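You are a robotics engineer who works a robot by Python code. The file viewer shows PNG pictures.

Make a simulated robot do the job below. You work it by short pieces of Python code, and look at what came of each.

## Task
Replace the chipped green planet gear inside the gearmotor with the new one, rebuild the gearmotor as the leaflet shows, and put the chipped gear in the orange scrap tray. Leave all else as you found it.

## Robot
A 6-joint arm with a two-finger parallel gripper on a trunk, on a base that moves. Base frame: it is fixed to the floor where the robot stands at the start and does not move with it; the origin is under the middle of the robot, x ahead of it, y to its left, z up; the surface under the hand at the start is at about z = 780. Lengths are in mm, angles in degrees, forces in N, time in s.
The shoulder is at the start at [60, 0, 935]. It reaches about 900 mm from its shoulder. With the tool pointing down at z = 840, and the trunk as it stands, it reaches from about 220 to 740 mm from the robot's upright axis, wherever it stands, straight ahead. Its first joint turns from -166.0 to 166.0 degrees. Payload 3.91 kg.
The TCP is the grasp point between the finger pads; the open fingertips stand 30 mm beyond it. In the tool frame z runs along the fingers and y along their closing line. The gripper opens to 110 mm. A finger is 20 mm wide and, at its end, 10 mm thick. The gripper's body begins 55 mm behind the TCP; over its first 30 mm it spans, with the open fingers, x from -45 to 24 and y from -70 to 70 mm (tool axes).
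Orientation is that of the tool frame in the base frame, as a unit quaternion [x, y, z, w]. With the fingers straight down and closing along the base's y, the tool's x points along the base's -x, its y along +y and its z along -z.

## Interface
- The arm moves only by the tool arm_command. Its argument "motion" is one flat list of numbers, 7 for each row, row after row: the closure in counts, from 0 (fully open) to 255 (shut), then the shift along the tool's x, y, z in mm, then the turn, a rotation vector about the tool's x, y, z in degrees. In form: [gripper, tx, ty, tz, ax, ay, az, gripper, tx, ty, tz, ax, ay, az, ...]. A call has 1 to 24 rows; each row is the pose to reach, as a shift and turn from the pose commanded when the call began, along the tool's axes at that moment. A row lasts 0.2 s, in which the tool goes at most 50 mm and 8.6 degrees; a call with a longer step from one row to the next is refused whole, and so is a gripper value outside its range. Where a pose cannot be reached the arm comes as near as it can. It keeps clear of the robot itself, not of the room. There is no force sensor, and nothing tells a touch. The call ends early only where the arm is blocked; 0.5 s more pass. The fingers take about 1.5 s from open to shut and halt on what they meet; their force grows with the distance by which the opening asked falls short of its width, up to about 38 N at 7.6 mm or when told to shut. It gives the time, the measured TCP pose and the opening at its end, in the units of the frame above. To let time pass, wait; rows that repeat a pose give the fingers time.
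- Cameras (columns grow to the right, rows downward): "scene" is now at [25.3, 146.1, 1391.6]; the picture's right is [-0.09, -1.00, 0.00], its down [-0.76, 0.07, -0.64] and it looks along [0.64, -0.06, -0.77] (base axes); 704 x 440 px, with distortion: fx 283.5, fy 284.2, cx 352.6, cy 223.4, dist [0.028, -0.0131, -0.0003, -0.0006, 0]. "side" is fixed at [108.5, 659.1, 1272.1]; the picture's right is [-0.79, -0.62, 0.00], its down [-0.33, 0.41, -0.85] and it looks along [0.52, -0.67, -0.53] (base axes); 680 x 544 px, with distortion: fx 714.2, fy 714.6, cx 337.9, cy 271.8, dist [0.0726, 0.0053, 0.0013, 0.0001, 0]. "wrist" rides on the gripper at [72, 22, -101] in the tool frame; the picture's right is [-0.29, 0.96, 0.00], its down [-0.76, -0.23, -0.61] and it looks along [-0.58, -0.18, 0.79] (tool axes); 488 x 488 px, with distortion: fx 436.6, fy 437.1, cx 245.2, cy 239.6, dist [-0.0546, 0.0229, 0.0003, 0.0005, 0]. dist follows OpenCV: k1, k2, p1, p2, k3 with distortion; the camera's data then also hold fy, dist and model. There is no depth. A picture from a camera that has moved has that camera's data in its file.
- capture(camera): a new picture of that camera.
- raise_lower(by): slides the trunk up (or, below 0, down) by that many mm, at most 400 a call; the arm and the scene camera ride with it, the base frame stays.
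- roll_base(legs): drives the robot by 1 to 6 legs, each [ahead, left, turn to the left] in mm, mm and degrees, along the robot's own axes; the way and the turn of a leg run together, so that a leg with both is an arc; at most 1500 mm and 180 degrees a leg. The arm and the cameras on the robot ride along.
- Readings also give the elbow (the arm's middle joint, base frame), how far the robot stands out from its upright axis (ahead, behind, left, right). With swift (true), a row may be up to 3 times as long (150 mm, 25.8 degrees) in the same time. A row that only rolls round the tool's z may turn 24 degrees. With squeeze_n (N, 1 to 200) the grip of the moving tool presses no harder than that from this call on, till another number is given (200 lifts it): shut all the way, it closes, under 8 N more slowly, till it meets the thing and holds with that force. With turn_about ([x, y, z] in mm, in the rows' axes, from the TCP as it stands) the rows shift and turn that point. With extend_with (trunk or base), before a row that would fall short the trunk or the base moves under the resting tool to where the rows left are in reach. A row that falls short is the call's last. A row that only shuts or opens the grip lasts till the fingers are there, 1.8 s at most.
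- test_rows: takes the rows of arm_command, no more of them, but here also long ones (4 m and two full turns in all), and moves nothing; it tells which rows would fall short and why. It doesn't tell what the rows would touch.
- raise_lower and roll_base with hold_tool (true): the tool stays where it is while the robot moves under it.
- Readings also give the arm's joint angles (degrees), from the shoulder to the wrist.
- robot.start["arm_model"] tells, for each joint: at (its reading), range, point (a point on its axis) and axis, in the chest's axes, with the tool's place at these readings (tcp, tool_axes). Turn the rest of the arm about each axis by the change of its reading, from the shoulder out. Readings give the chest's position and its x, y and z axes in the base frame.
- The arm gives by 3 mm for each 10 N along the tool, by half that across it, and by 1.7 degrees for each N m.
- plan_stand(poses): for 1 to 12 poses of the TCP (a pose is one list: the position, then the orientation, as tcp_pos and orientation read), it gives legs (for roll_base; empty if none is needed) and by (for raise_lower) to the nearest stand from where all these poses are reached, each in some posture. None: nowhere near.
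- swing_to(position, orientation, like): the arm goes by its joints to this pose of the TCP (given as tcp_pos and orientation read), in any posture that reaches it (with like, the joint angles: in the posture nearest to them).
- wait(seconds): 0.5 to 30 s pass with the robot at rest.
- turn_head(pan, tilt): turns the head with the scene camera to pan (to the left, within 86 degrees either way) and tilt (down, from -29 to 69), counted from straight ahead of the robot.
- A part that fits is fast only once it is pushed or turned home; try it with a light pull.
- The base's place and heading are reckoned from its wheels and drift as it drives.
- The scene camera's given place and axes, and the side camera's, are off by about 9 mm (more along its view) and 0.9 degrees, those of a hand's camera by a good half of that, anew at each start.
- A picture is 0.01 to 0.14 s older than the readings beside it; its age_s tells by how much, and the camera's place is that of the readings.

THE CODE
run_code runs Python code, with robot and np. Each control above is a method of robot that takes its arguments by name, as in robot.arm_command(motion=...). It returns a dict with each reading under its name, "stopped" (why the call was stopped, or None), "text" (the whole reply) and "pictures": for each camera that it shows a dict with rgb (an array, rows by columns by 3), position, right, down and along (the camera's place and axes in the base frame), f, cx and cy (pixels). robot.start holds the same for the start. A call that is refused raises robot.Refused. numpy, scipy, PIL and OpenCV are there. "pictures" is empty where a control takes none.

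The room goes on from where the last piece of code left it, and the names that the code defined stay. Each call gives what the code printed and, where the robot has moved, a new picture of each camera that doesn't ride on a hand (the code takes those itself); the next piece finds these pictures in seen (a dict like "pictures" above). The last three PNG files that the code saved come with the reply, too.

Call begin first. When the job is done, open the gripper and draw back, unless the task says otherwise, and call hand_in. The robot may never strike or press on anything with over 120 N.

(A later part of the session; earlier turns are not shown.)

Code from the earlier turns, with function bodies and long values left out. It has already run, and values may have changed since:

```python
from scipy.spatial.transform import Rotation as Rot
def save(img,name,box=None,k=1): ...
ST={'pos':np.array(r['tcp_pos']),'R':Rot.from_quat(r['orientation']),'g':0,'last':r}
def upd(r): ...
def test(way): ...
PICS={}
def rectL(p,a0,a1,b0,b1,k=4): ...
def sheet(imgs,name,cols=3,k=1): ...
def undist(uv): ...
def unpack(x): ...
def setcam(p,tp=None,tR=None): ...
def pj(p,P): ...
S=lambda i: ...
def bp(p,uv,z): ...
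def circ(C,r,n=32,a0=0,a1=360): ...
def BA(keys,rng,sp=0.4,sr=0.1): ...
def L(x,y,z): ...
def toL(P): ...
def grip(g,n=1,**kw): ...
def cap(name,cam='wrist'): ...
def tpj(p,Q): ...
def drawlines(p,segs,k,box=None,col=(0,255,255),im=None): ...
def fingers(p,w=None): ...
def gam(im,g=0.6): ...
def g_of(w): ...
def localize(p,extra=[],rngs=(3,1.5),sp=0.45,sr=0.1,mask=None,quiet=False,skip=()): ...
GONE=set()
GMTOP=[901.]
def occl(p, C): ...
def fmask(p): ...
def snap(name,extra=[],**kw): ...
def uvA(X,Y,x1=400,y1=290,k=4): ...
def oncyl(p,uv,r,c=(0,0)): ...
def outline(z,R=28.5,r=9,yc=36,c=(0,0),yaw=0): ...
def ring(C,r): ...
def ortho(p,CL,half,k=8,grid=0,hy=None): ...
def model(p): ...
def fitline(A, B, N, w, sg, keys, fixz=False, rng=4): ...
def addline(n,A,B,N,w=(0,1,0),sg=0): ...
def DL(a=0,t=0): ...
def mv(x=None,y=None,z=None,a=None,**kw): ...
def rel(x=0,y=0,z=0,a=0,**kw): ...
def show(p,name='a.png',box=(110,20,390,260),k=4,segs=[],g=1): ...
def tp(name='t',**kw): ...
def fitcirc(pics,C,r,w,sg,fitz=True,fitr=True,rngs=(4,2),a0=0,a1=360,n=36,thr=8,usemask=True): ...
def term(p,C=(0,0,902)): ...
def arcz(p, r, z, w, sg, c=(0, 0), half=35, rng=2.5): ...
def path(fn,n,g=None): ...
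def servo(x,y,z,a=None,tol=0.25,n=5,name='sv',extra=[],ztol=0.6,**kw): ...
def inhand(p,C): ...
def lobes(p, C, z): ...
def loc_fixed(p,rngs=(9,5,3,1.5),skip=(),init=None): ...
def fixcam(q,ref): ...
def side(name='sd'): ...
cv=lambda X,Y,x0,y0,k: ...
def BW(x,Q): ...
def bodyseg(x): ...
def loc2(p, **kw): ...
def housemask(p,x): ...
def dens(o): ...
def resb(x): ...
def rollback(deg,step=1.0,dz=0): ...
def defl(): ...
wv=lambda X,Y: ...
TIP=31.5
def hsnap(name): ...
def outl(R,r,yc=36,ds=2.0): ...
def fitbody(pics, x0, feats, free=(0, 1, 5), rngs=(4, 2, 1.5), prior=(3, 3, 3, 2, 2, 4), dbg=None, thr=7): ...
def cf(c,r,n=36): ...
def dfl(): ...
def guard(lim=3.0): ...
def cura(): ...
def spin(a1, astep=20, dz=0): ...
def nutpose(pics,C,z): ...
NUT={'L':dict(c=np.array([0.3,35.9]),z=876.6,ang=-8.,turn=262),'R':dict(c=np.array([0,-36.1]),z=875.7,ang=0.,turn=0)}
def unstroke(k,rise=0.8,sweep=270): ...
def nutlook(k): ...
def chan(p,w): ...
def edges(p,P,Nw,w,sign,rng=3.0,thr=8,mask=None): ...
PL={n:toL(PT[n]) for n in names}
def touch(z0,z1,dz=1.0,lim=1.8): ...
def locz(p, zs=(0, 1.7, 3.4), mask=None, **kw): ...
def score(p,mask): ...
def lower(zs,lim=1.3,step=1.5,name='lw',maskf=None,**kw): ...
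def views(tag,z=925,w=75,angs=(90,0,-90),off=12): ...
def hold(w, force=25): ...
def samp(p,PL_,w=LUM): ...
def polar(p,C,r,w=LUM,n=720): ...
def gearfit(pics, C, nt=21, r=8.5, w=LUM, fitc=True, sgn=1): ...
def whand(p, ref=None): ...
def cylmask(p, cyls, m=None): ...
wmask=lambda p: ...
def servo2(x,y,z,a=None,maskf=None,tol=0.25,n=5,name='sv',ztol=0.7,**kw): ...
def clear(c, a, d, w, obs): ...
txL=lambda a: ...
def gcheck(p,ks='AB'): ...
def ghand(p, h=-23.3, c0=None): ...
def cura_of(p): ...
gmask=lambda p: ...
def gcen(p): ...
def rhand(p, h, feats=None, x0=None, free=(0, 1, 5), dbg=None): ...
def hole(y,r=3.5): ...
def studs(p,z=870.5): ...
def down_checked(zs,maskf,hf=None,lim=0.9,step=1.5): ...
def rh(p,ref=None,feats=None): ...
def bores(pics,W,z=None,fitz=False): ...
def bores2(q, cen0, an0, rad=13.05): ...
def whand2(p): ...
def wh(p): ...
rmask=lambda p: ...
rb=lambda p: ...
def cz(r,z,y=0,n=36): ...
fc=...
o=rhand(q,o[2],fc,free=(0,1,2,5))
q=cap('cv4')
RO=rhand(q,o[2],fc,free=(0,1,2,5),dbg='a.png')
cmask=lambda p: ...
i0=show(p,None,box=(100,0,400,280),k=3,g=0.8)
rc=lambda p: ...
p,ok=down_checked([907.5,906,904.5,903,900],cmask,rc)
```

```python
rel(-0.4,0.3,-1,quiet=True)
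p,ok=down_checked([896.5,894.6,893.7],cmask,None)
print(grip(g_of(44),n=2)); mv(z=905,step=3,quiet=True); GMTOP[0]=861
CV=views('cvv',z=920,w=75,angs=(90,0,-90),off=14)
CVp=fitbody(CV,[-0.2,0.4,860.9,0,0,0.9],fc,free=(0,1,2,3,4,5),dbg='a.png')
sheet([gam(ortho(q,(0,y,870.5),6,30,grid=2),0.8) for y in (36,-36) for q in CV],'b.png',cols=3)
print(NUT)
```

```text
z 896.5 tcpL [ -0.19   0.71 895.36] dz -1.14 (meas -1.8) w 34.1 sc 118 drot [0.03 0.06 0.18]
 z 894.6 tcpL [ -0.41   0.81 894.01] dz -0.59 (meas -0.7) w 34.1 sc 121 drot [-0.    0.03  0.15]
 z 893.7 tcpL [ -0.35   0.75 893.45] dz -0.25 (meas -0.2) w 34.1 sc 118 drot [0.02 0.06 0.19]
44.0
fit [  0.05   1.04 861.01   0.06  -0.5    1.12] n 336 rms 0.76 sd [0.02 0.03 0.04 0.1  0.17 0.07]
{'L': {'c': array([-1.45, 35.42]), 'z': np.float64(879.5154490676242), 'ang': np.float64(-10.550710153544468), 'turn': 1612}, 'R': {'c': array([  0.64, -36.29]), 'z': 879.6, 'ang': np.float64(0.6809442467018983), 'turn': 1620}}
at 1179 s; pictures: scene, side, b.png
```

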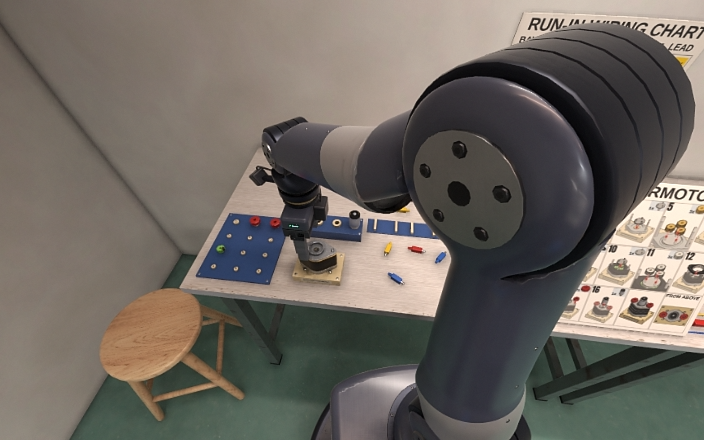

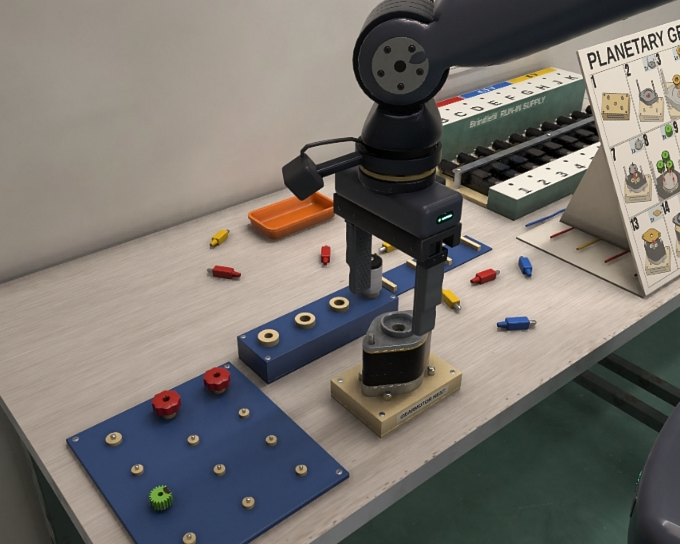

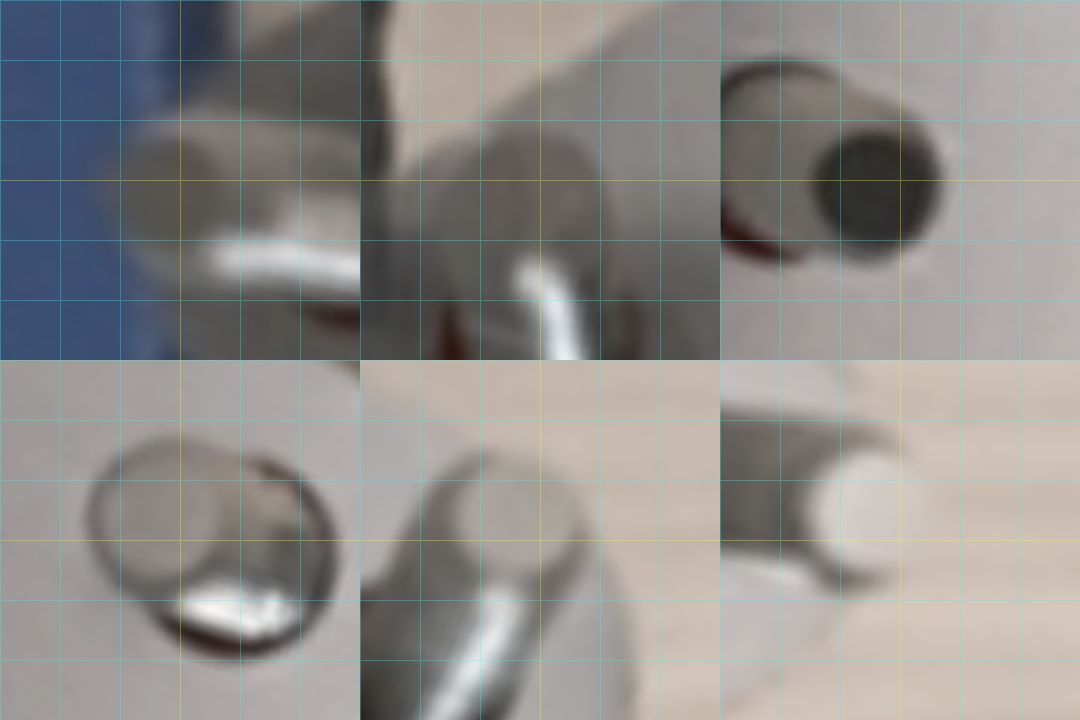

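```python
STUD={'L':np.array([-0.3,36.65]),'R':np.array([0.85,-35.15])}
grip(g_of(34)); spin(-45); NV=[]
mv(112.9,160,920,step=25,quiet=True); mv(z=875,step=20,quiet=True)
for a in (-45,45,135):
    u=txL(a); spin(a); mv(112.9+5*u[0],165+5*u[1],875,quiet=True); NV.append(snap('nv_%d'%a))
NP={}
for k,pg in (('L','P02'),('R','P01')):
    c=nutpose(NV,PL[pg],802.9); an=[lobes(p,c[:2],c[2]) for p in NV]; NP[k]=c; print(k,c,np.round(an,2))
sheet([gam(ortho(q,NP[k][:3],16,15,grid=4),0.9) for k in 'LR' for q in NV],'a.png',cols=3)
```

```text
loc: tcpL [115.4  161.08 875.42] dL [-1.04 -0.38  0.42] drot [0.02 0.17 0.06] sd [0.15 0.16 0.16] rms 0.52 79 B3 K1 P12 P22 n+x 
loc: tcpL [115.93 167.21 874.96] dL [-0.5  -1.33 -0.04] drot [-0.02 -0.04 -0.1 ] sd [0.12 0.11 0.09] rms 0.42 93 B3 K1 P00 P10 P11 
loc: tcpL [109.07 167.55 875.03] dL [-0.3  -0.99  0.03] drot [-0.13  0.03 -0.12] sd [0.1  0.11 0.16] rms 0.44 95 P10 P12 P22 P31 
L [112.87 139.43 803.29   3.85] [[ 0.08  0.57]
 [ 0.22  0.58]
 [-1.77  0.57]]
R [113.73 194.3  804.02   3.85] [[ 0.77  0.59]
 [-6.18  0.44]
 [-1.48  0.81]]
at 1190 s; pictures: scene, side, a.png
```

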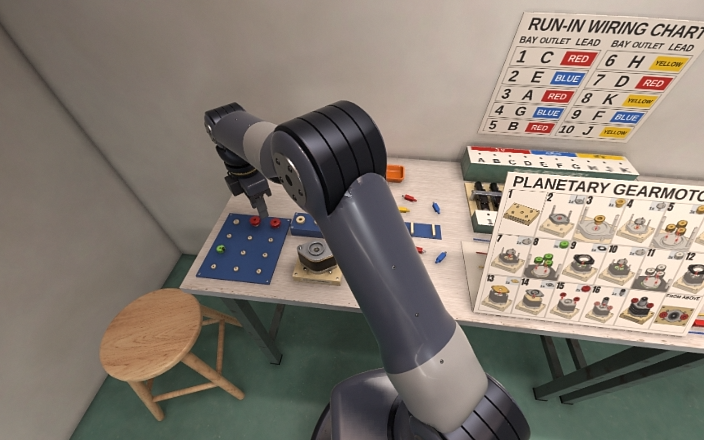

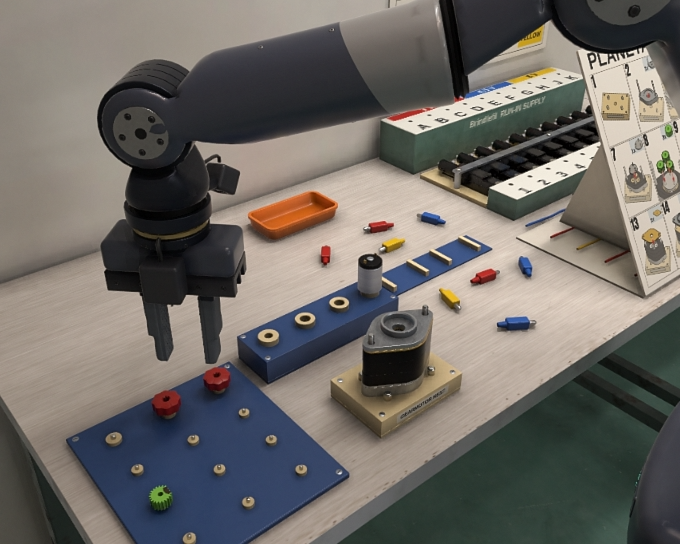

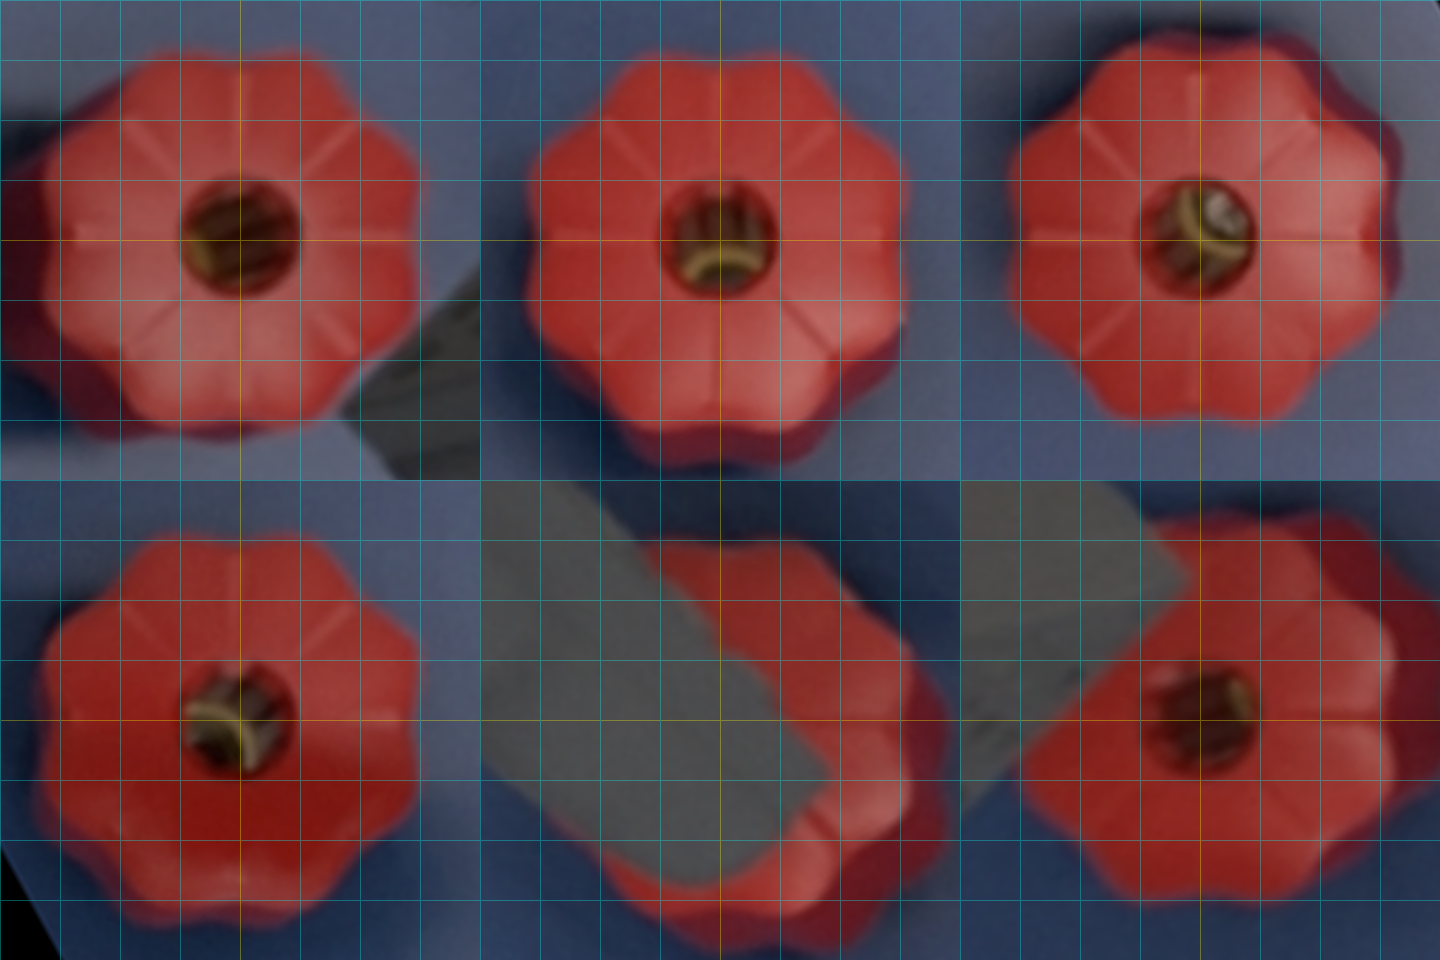

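```python
nmask=lambda p: cylmask(p,[((0,0),14.5,-34,-22)])
def nhand(p,h=-23.8):
    q=dict(p); setcam(q,p['cpos'],p['cR']); c=toL(p['cpos']); a=cura_of(p)
    x,n,sd=fitcirc([q],np.r_[c[:2],c[2]+h],3.85,(1,0,0),-1,fitz=False,fitr=False,rngs=(5,2,1.5),usemask=False)
    o=Rot.from_euler('z',-a,degrees=True).apply(np.r_[x[:2]-c[:2],0])[:2]; lb=lobes(q,x[:2],x[2])[0]
    print('    nut in hand (along,across)',o,n,sd,'flats rel %.1f'%((lb-a+22.5)%45-22.5)); return o
def nutpick(c,ztop,a=90):
    grip(g_of(34)); spin(a); mv(c[0],c[1],860,step=20,quiet=True)
    p=servo2(c[0],c[1],ztop+31.5+4,maskf=nmask,step=8,n=3)
    mv(z=ztop+23.8,step=3,quiet=True); guard(2.5)
    print(grip(g_of(28.5),squeeze_n=7),grip(g_of(21),n=3,squeeze_n=7),grip(g_of(17),n=3,squeeze_n=38))
    upd(robot.wait(seconds=0.5)); p=cap('np'); localize(p,mask=nmask(p)); h=ztop-toL(p['etp'])[2]; print('h',h); nhand(p,h)
    mv(z=ztop+34,step=2.5,quiet=True); mv(z=930,step=15,quiet=True); return h,p
NH,p=nutpick(NP['L'],803.3)
mv(*STUD['L'],930,step=20,quiet=True); spin(180); upd(robot.wait(seconds=0.5)); q=cap('n_in'); NO=nhand(q,NH)
sheet([show(u,None,box=(100,0,400,280),k=3,g=0.9) for u in (p,q)],'a.png',cols=2)
```

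```text
servo 2 tcpL [112.64 139.2  838.54] cmd [113.18 139.78 839.21] drot [-0.    0.01  0.08]
28.4 25.7 24.4
loc: tcpL [112.82 139.59 827.22] dL [-0.36 -0.19  0.12] drot [-0.05  0.14  0.09] sd [0.06 0.05 0.1 ] rms 0.61 79 B3 K1 K2 P11 P12 
h -23.915234274855266
    nut in hand (along,across) [-0.24  0.3 ] 24 0.81 flats rel -0.6
    nut in hand (along,across) [0.95 0.26] 6 1.06 flats rel -1.3
at 1207 s; pictures: scene, side, a.png
```

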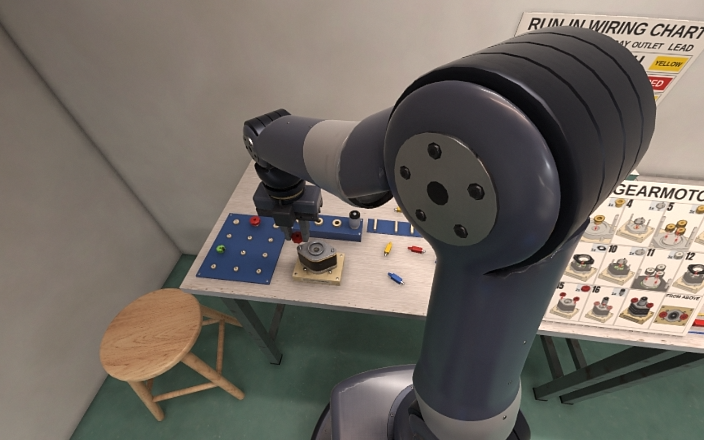

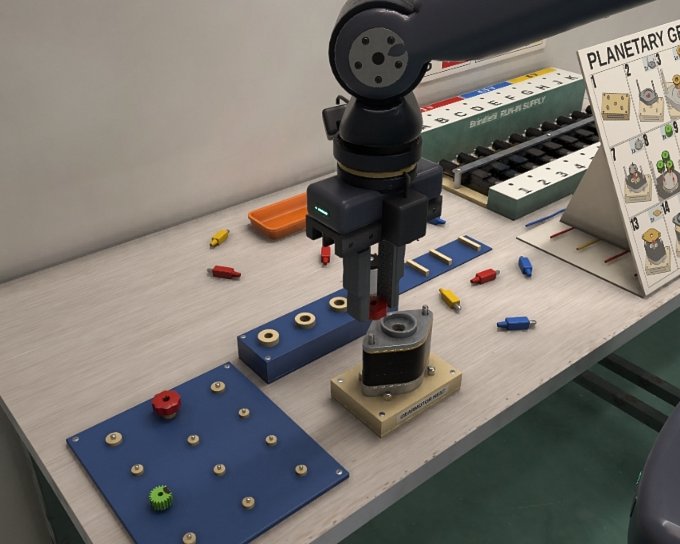

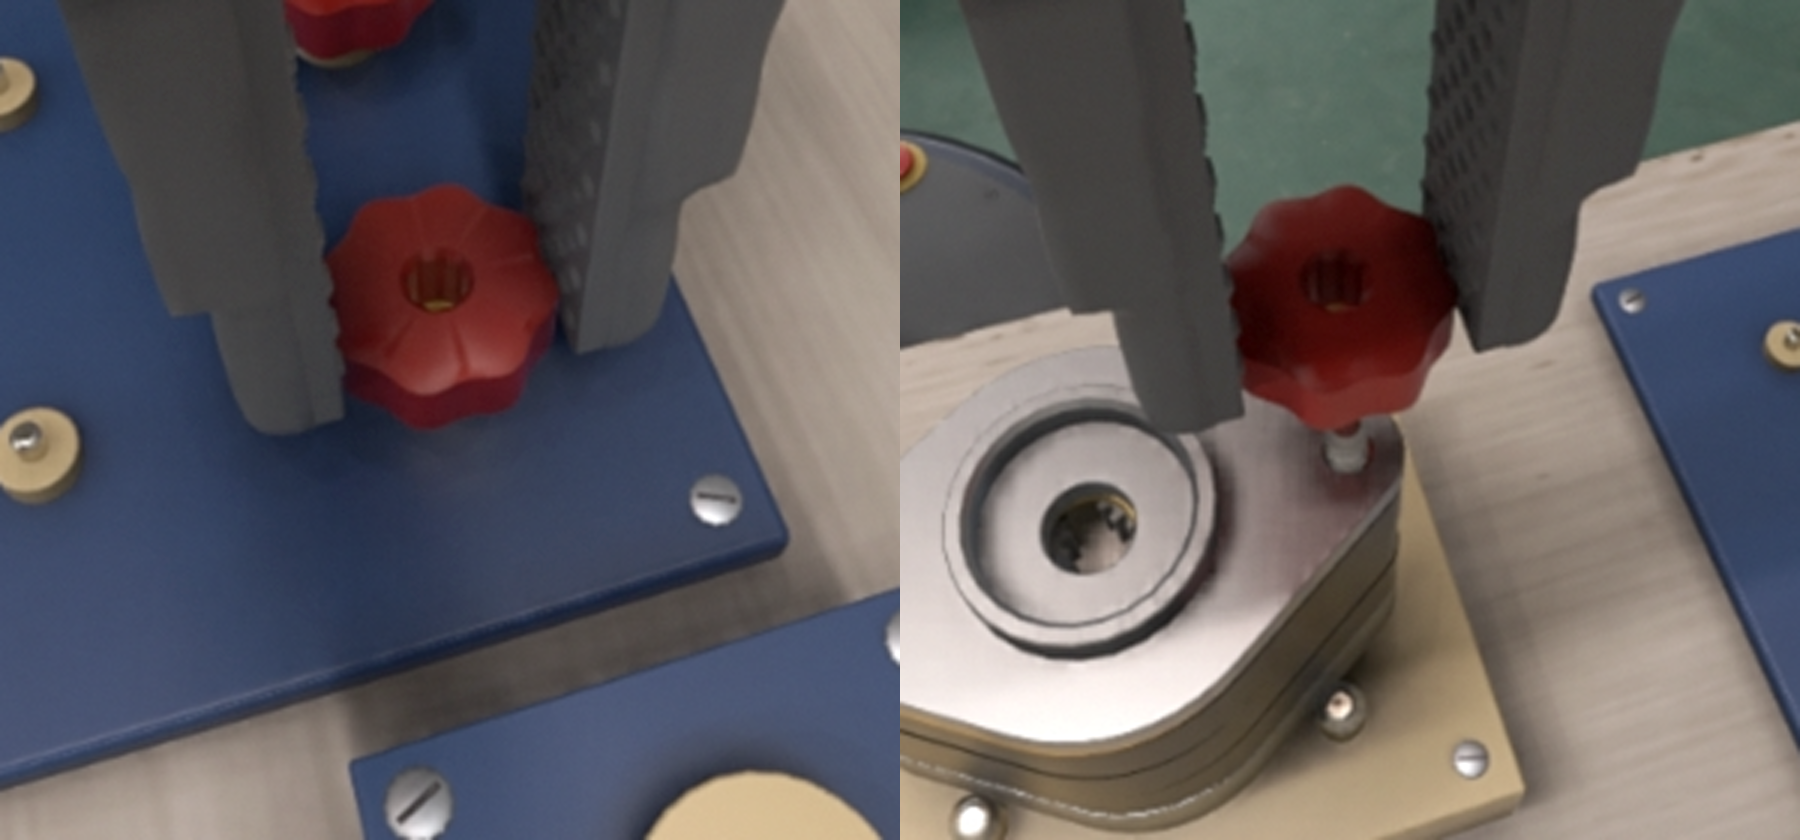

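```python
p=servo2(STUD['L'][0]-0.15,STUD['L'][1]+0.05,912,180,maskf=nmask,step=4,n=4)
p,ok=down_checked([909,907.5,906,904.5,903.4,902.5],nmask,None,lim=0.7)
show(p,'a.png',box=(100,0,400,280),k=3,g=0.8)
s=side(); save(gam(s['rgb'][270:400,335:465],0.7),'b.png',None,7)
```

```text
servo 3 tcpL [ -0.61  35.76 911.86] cmd [  0.13  36.19 911.83] drot [-0.18  0.09 -0.19]
 z 909.0 tcpL [ -0.36  36.57 909.17] dz 0.17 (meas 0.7) w 24.3 sc 108 drot [-0.14  0.04 -0.19]
 z 907.5 tcpL [ -0.66  36.19 907.63] dz 0.13 (meas 0.2) w 24.3 sc 98 drot [-0.18  0.04 -0.18]
 z 906.0 tcpL [ -0.28  36.23 906.  ] dz -0.00 (meas 0.8) w 24.3 sc 97 drot [-0.15  0.03 -0.17]
 z 904.5 tcpL [ -0.36  36.27 904.89] dz 0.39 (meas 1.0) w 24.3 sc 99 drot [-0.16  0.04 -0.19]
 z 903.4 tcpL [ -0.69  36.35 904.34] dz 0.94 (meas 1.6) w 24.3 sc 94 drot [-0.13  0.01 -0.18]
HALT
at 1217 s; pictures: scene, side, a.png, b.png
```

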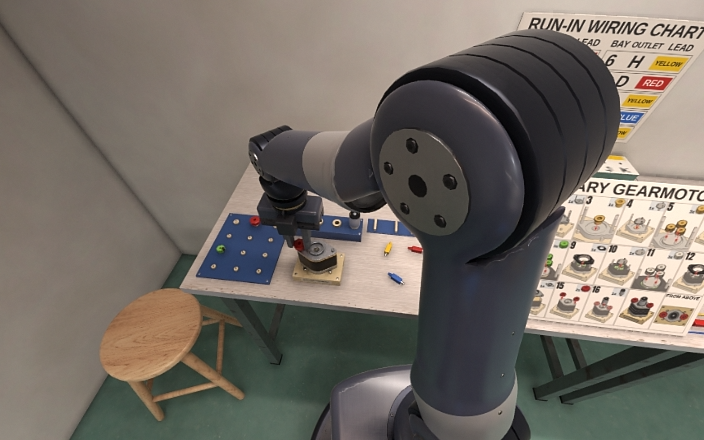

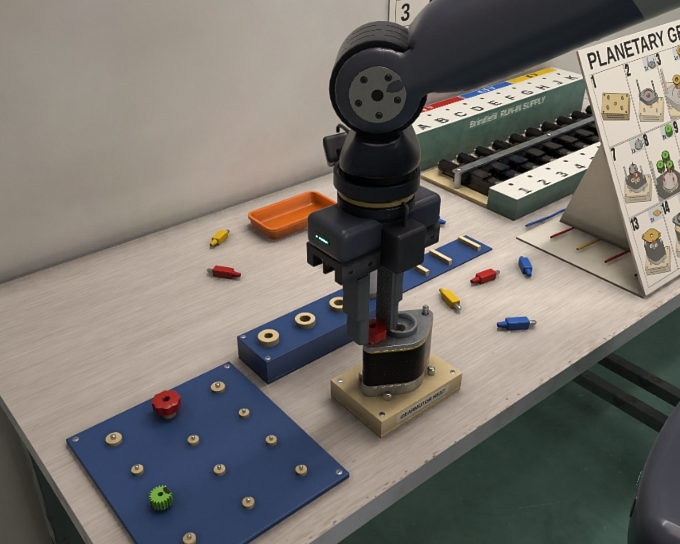

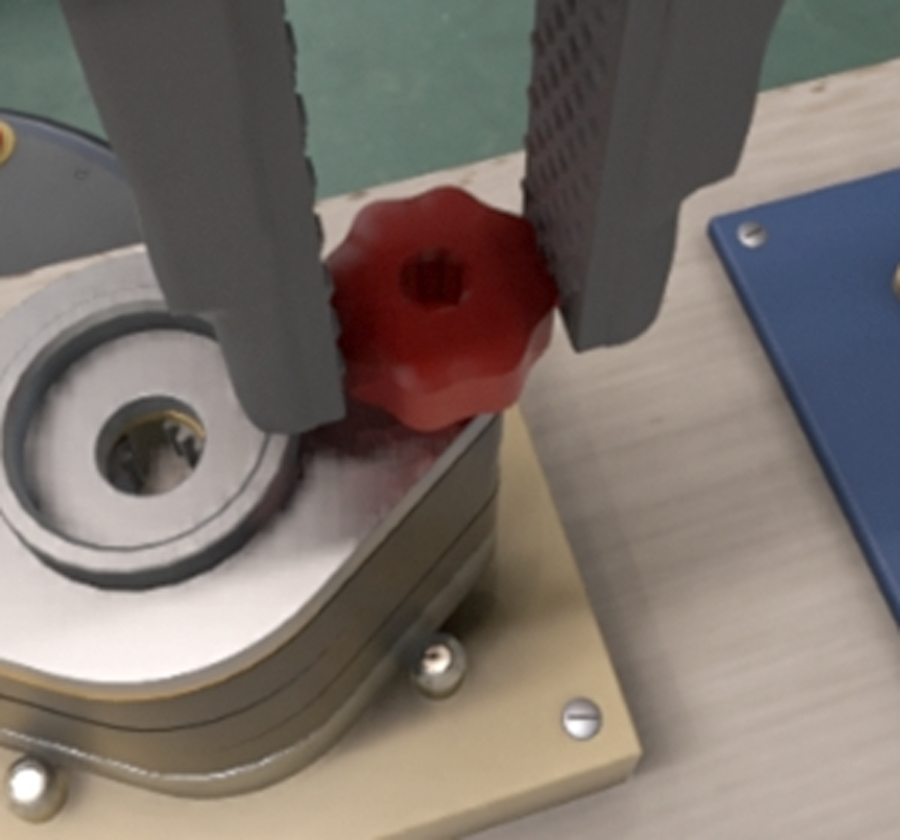

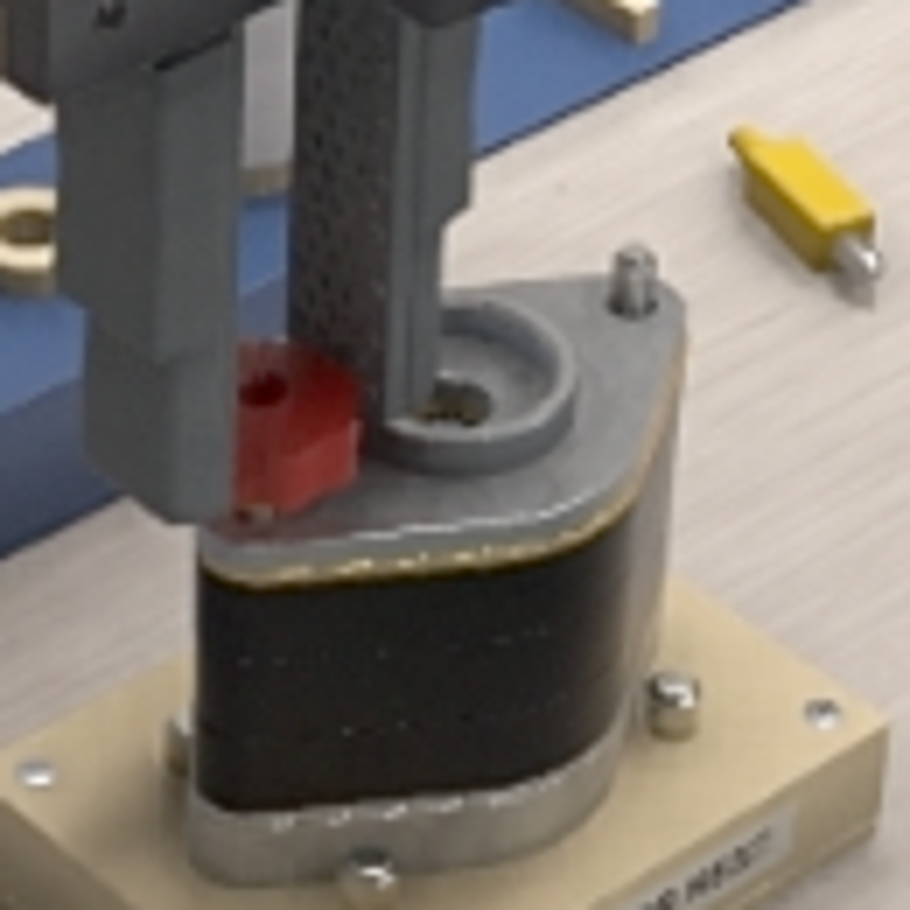

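```python
for a1 in (90,0,-90):
    spin(a1,7,dz=-0.27); upd(robot.wait(seconds=0.5)); p=cap('t0'); locz(p,(0,1.5),mask=nmask(p)); print(a1,'tcp',toL(p['etp']),'cmd z %.2f'%toL(ST['pos'])[2],'w',p['w'],'drot',p['dx'][3:]); nhand(p,NH)
NUT['L']=dict(c=STUD['L'].copy(),z=879.3,ang=0.,turn=270)
def nutlook2(k):
    N=NUT[k]; grip(g_of(33)); mv(z=N['z']+TIP+8,step=6,quiet=True); ps=[]
    for a in (-90,0,90):
        spin(a); upd(robot.wait(seconds=0.5)); q=cap('nl'); localize(q,quiet=True,mask=cylmask(q,[((0,0),14.5,-55,-38)])); ps.append(q)
    c=nutpose(ps,N['c'],N['z']); an=[lobes(p,c[:2],c[2])[0] for p in ps]
    N['z']=c[2]; N['c']=c[:2]; N['ang']=np.degrees(np.angle(np.exp(8j*np.radians(an)).mean()))/8; print('   nut',k,c[:3],'ang %.1f'%N['ang'],np.round(an,1),'turned',N['turn'])
    return ps
ps=nutlook2('L'); sheet([show(u,None,box=(100,0,400,280),k=2,g=0.9) for u in ps],'a.png',cols=3)
fitbody(ps,CVp,fc[:3],free=(0,1,2,3,4,5))
```

```text
90 tcp [ -0.34  36.01 903.23] cmd z 903.13 w 24.3 drot [-0.06  0.    0.01]
    nut in hand (along,across) [-0.1   0.17] 26 0.81 flats rel -0.8
0 tcp [ -0.65  35.97 902.99] cmd z 902.86 w 24.3 drot [ 0.01 -0.13 -0.13]
    nut in hand (along,across) [ 0.03 -0.18] 26 0.73 flats rel 0.6
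-90 tcp [ -0.27  36.28 902.92] cmd z 902.59 w 24.3 drot [-0.03 -0.01 -0.16]
    nut in hand (along,across) [ 0.14 -0.14] 36 0.58 flats rel -0.1
   nut L [ -0.44  35.95 878.93] ang 0.5 [ 0.9  0.5 -0.1] turned 270
fit [ -0.95   0.62 861.35   0.1    0.71   0.14] n 213 rms 0.80 sd [0.03 0.03 0.06 0.13 0.19 0.15]
at 1234 s; pictures: scene, side, a.png
```

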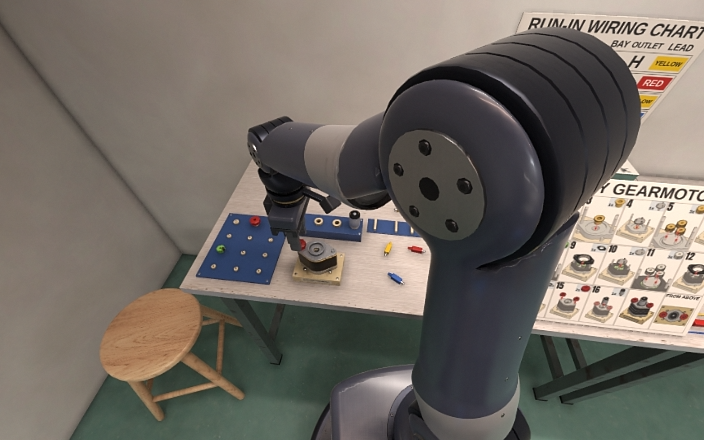

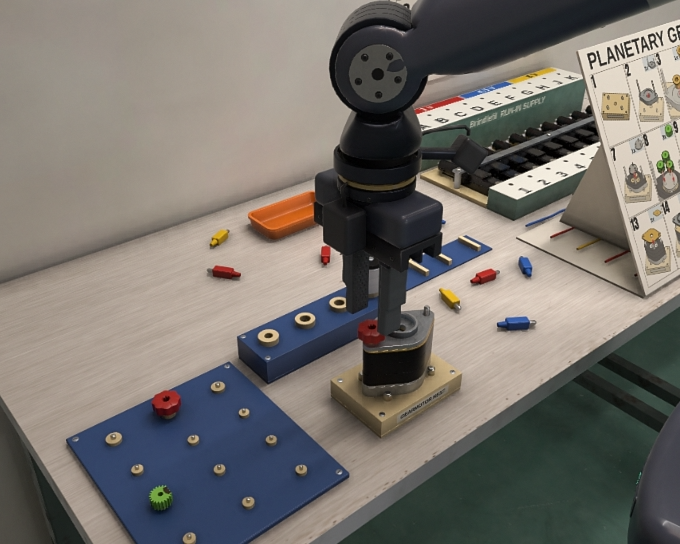

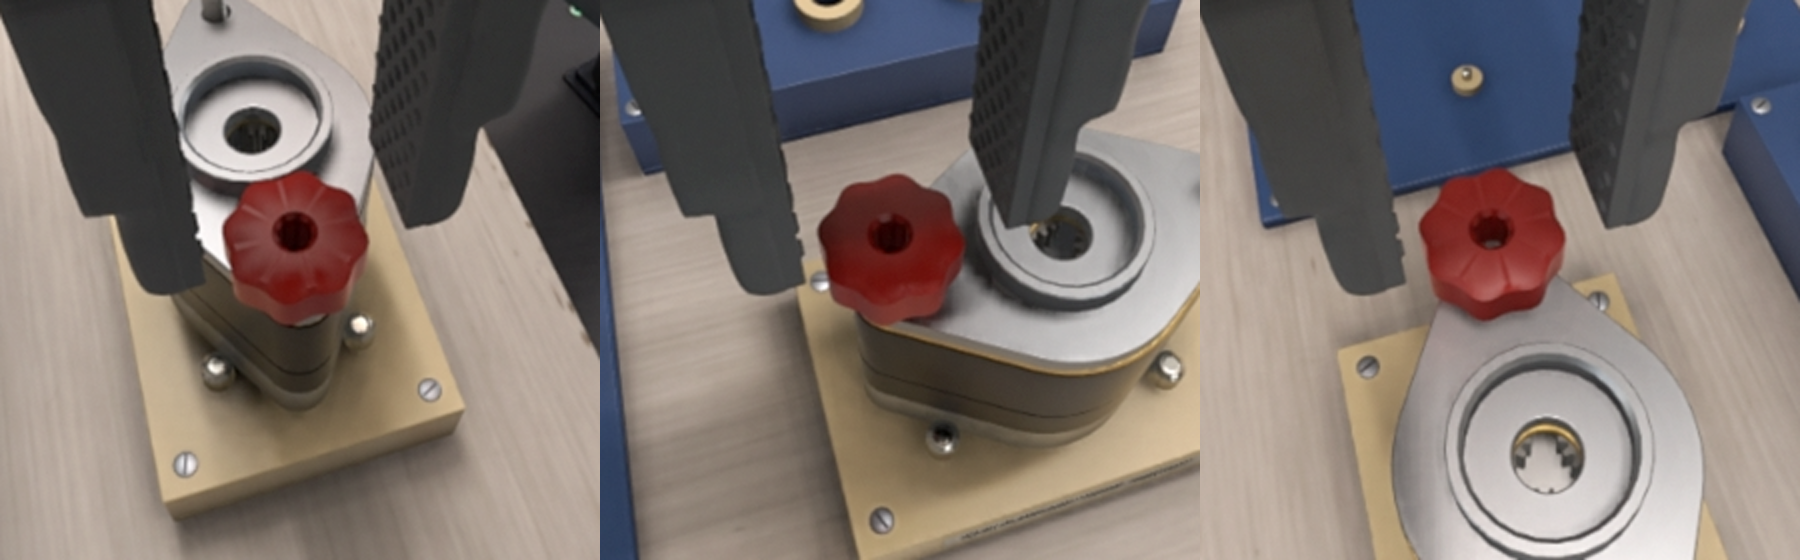

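```python
def tgrip(k):
    N=NUT[k]; a0=180+((N['ang']+22.5)%45-22.5); zg=max(902.2,N['z']+24.3)
    mv(z=max(toL(ST['pos'])[2],N['z']+TIP+7),step=15,quiet=True); grip(g_of(33)); mv(*N['c'],quiet=True); spin(a0)
    mv(z=zg,step=4,quiet=True); guard(); grip(g_of(28),squeeze_n=7); grip(g_of(21),n=2,squeeze_n=7); w=grip(g_of(16.5),n=2,squeeze_n=38)
    upd(robot.wait(seconds=0.5)); p=cap('t0'); locz(p,(0,),mask=nmask(p)); print(k,'grip w',w,'tcp',toL(p['etp'])); return a0,p
def tstroke(k,sweep=270):
    N=NUT[k]; a0,p0=tgrip(k)
    spin(a0-sweep,7,dz=-sweep/360); upd(robot.wait(seconds=0.5)); p=cap('t1'); locz(p,(0,1.5),mask=nmask(p)); N['turn']+=sweep; N['z']-=sweep/360
    print('   end tcp',toL(p['etp']),'cmd z %.2f'%toL(ST['pos'])[2],'w',p['w'],'drot',p['dx'][3:]); return p
for i in range(3):
    z0=NUT['L']['z']; tstroke('L'); ps=nutlook2('L')
    if not 0.35<z0-NUT['L']['z']<1.2: print('unexpected'); break
sheet([show(u,None,box=(100,0,400,280),k=2,g=0.9) for u in ps],'a.png',cols=3)
```

```text
L grip w 24.7 tcp [ -0.47  36.01 902.5 ]
   end tcp [ -0.22  36.49 901.89] cmd z 902.48 w 24.7 drot [-0.02 -0.04 -0.01]
   nut L [ -0.36  35.94 878.36] ang 0.3 [ 1.1  0.3 -0.6] turned 540
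L grip w 24.4 tcp [ -0.23  36.13 902.34]
   end tcp [ -0.23  36.41 901.88] cmd z 901.91 w 24.5 drot [ 0.01 -0.02 -0.02]
   nut L [ -0.35  35.93 877.47] ang -0.1 [ 0.1  0.2 -0.5] turned 810
L grip w 24.6 tcp [ -0.6   36.39 901.7 ]
   end tcp [ -0.08  36.33 901.24] cmd z 901.45 w 24.6 drot [-0.01 -0.02  0.03]
   nut L [  0.03  36.28 876.8 ] ang 0.4 [0.2 0.8 0.3] turned 1080
at 1301 s; pictures: scene, side, a.png
```

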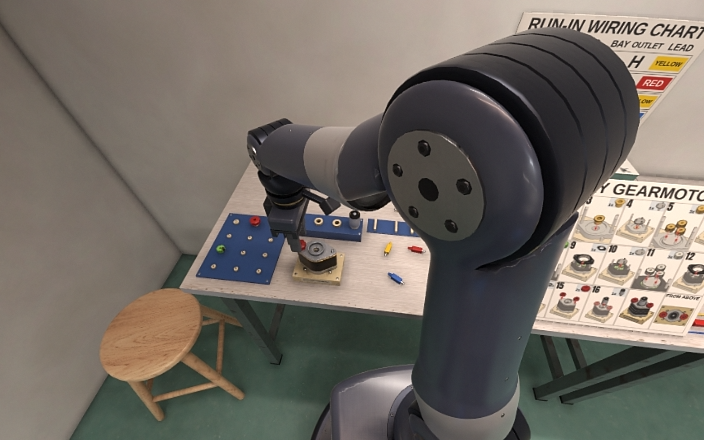

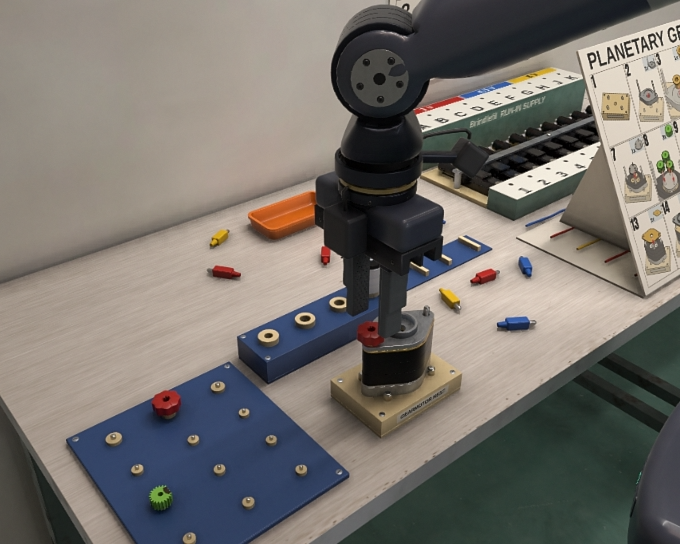

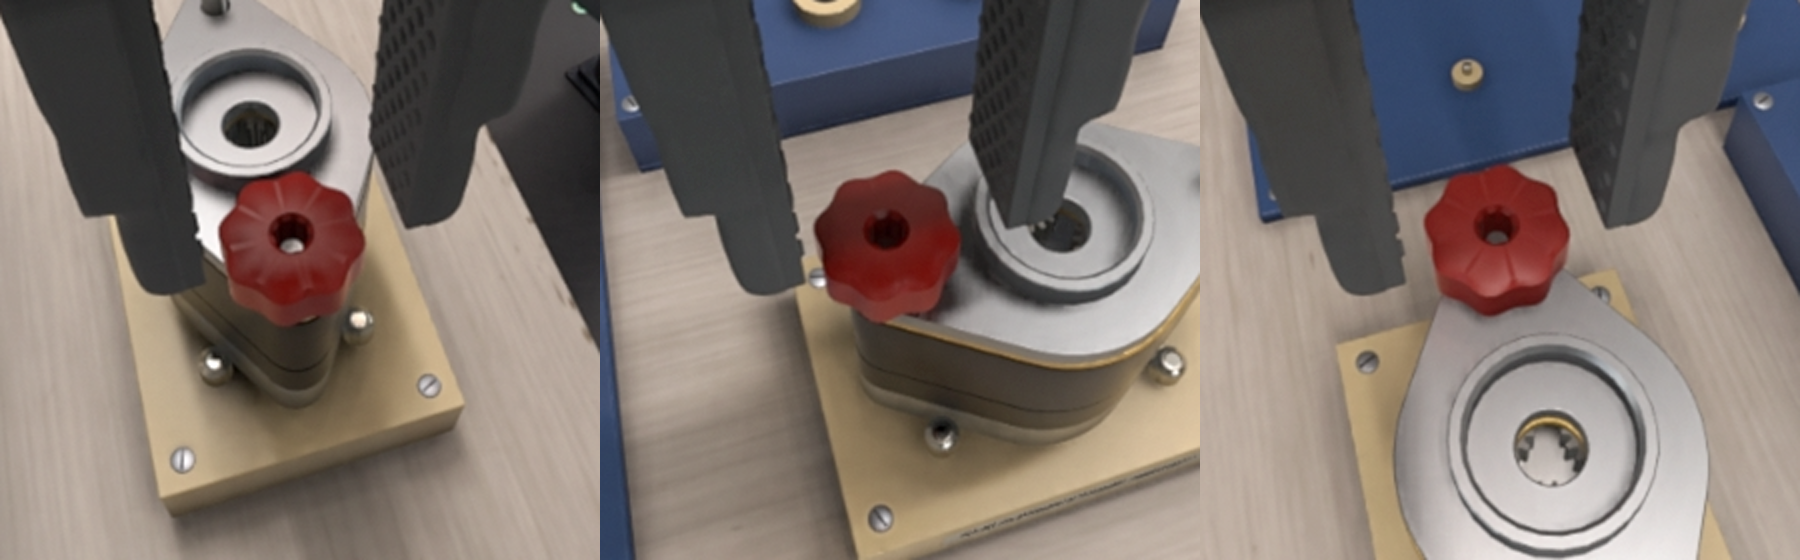

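```python
mv(z=920,quiet=True); grip(g_of(60)); SV=[]
for a in (90,0,-90):
    u=txL(a); spin(a); mv(-6*u[0],-30-6*u[1],920,quiet=True); SV.append(snap('sv_%d'%a,quiet=True))
CVp=fitbody(SV,[-0.9,0.6,861,0,0,0.1],fc[:4],free=(0,1,2,5))
sheet([gam(ortho(q,(-0.5,-35.5,870.5),6,30,grid=2),0.8) for q in SV],'b.png',cols=3)
grip(g_of(40)); GONE.discard('P02'); mv(113,194.5,920,step=25,quiet=True); NV=[]
for a in (-90,0,90):
    u=txL(a); spin(a); mv(113-3*u[0],194.5-3*u[1],860,step=20,quiet=True); NV.append(snap('nv_%d'%a))
c=nutpose(NV,(113.5,194.5),803.6); NP['R']=c; print(c,np.round([lobes(p,c[:2],c[2]) for p in NV],2))
sheet([gam(ortho(q,c[:3],16,15,grid=4),0.9) for q in NV],'a.png',cols=3)
```

```text
fit [ -0.56   1.22 861.01   0.     0.    -0.31] n 285 rms 0.90 sd [0.03 0.03 0.05 0.09]
loc: tcpL [112.8  197.87 861.03] dL [-0.2   0.37  1.03] drot [0.03 0.02 0.07] sd [0.06 0.1  0.11] rms 0.48 129 B4 P02 P10 P11 P21 P32 
loc: tcpL [109.69 194.47 860.34] dL [-0.31 -0.03  0.34] drot [ 0.02  0.11 -0.07] sd [0.1  0.07 0.07] rms 0.61 127 B1 B3 K1 P00 P02 P11 P12 
loc: tcpL [113.05 191.41 860.18] dL [ 0.05 -0.09  0.18] drot [0.   0.02 0.  ] sd [0.13 0.13 0.19] rms 0.47 60 B1 P00 P11 
[113.64 194.51 803.03   3.85] [[ 0.45  0.54]
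 [-0.02  0.62]
 [-1.09  0.59]]
at 1320 s; pictures: scene, side, b.png, a.png
```

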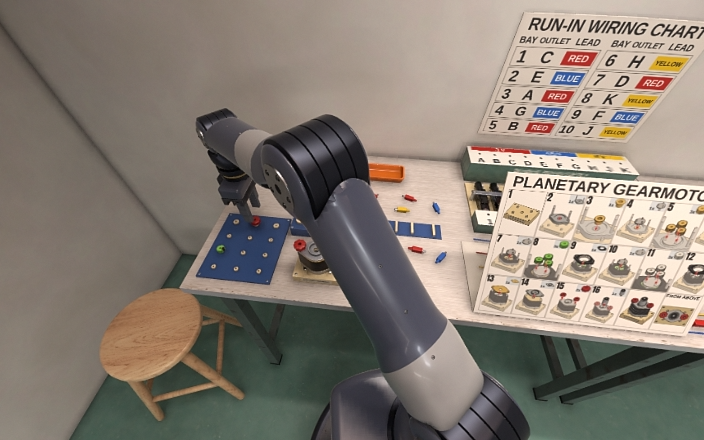

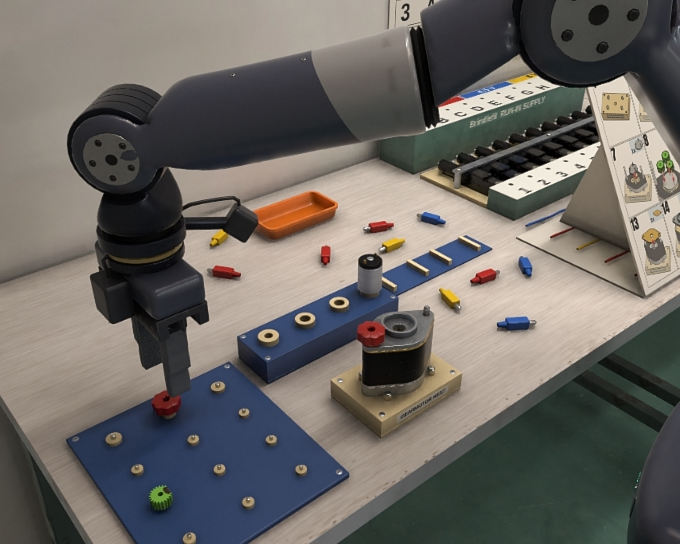

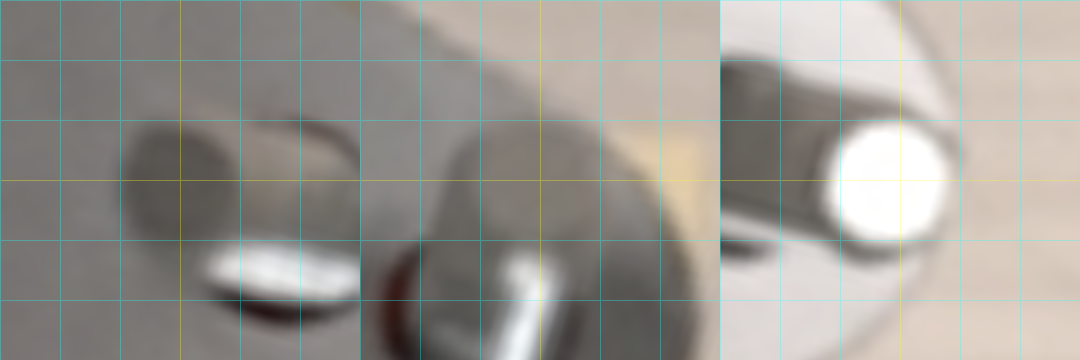

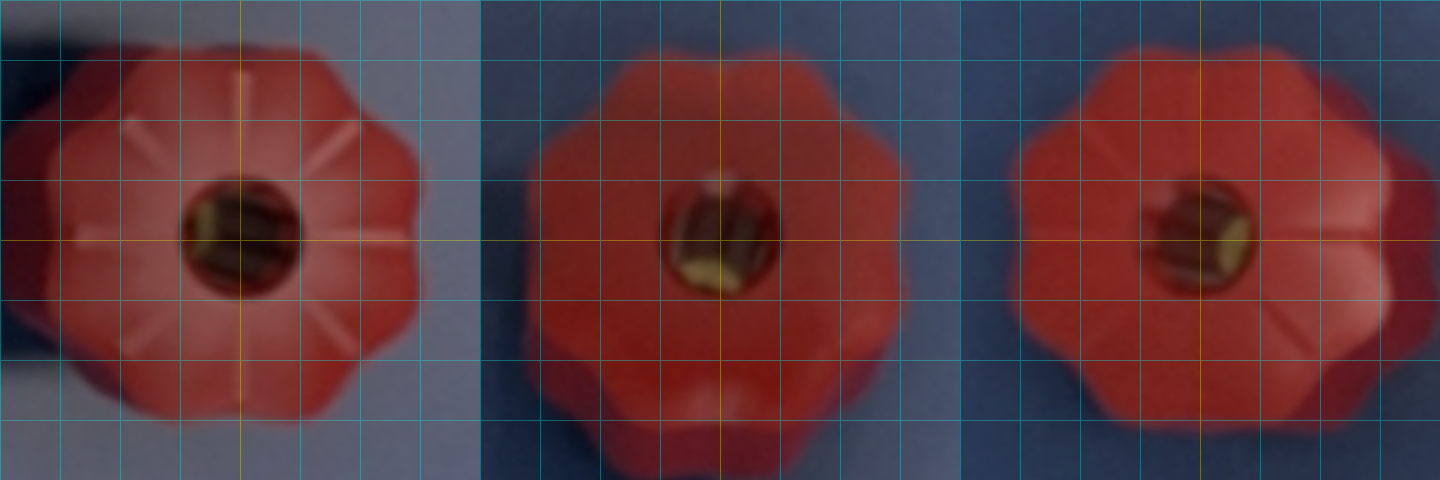

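```python
STUD['R']=np.array([-0.6,-35.25])
NH,p=nutpick((113.7,194.5),803.1); NO=nhand(p,NH); GONE.discard('P01')
mv(*STUD['R'],930,step=20,quiet=True); spin(180)
o=-np.array([NO[0],0.0])
p=servo2(STUD['R'][0]-o[0],STUD['R'][1]-o[1],912,180,maskf=nmask,step=4,n=4)
p,ok=down_checked([909,907.5,906,904.5,903.4,902.5],nmask,None,lim=0.7)
show(p,'a.png',box=(100,0,400,280),k=3,g=0.8)
s=side(); save(gam(s['rgb'][270:400,335:465],0.7),'b.png',None,7)
```

```text
servo 0 tcpL [113.76 194.5  839.1 ] cmd [113.7 194.5 838.6] drot [ 0.01  0.05 -0.03]
27.2 25.4 24.8
loc: tcpL [113.76 194.68 827.11] dL [0.06 0.18 0.21] drot [-0.05  0.03 -0.09] sd [0.08 0.11 0.23] rms 0.46 48 P10 P11 
h -24.00738346237813
    nut in hand (along,across) [-0.36  0.21] 20 0.78 flats rel -0.2
    nut in hand (along,across) [-0.36  0.21] 20 0.78 flats rel -0.2
servo 3 tcpL [ -0.71 -35.19 911.87] cmd [ -0.97 -35.93 911.99] drot [ 0.06 -0.04 -0.  ]
 z 909.0 tcpL [ -0.96 -35.   908.64] dz -0.36 (meas -1.3) w 24.8 sc 66 drot [ 0.05 -0.01  0.01]
 z 907.5 tcpL [ -1.21 -35.55 907.24] dz -0.26 (meas -0.5) w 24.8 sc 66 drot [0.02 0.01 0.01]
 z 906.0 tcpL [ -0.94 -35.77 905.79] dz -0.21 (meas 0.8) w 24.8 sc 66 drot [ 0.01 -0.01 -0.  ]
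 z 904.5 tcpL [ -0.67 -35.69 904.43] dz -0.07 (meas -1.0) w 24.8 sc 65 drot [ 0.02 -0.02  0.02]
 z 903.4 tcpL [ -0.62 -35.87 903.4 ] dz 0.00 (meas -0.1) w 24.8 sc 65 drot [-0.   -0.02 -0.02]
 z 902.5 tcpL [ -0.65 -35.82 903.44] dz 0.94 (meas 0.8) w 24.8 sc 64 drot [ 0.   -0.02 -0.04]
HALT
at 1346 s; pictures: scene, side, a.png, b.png
```

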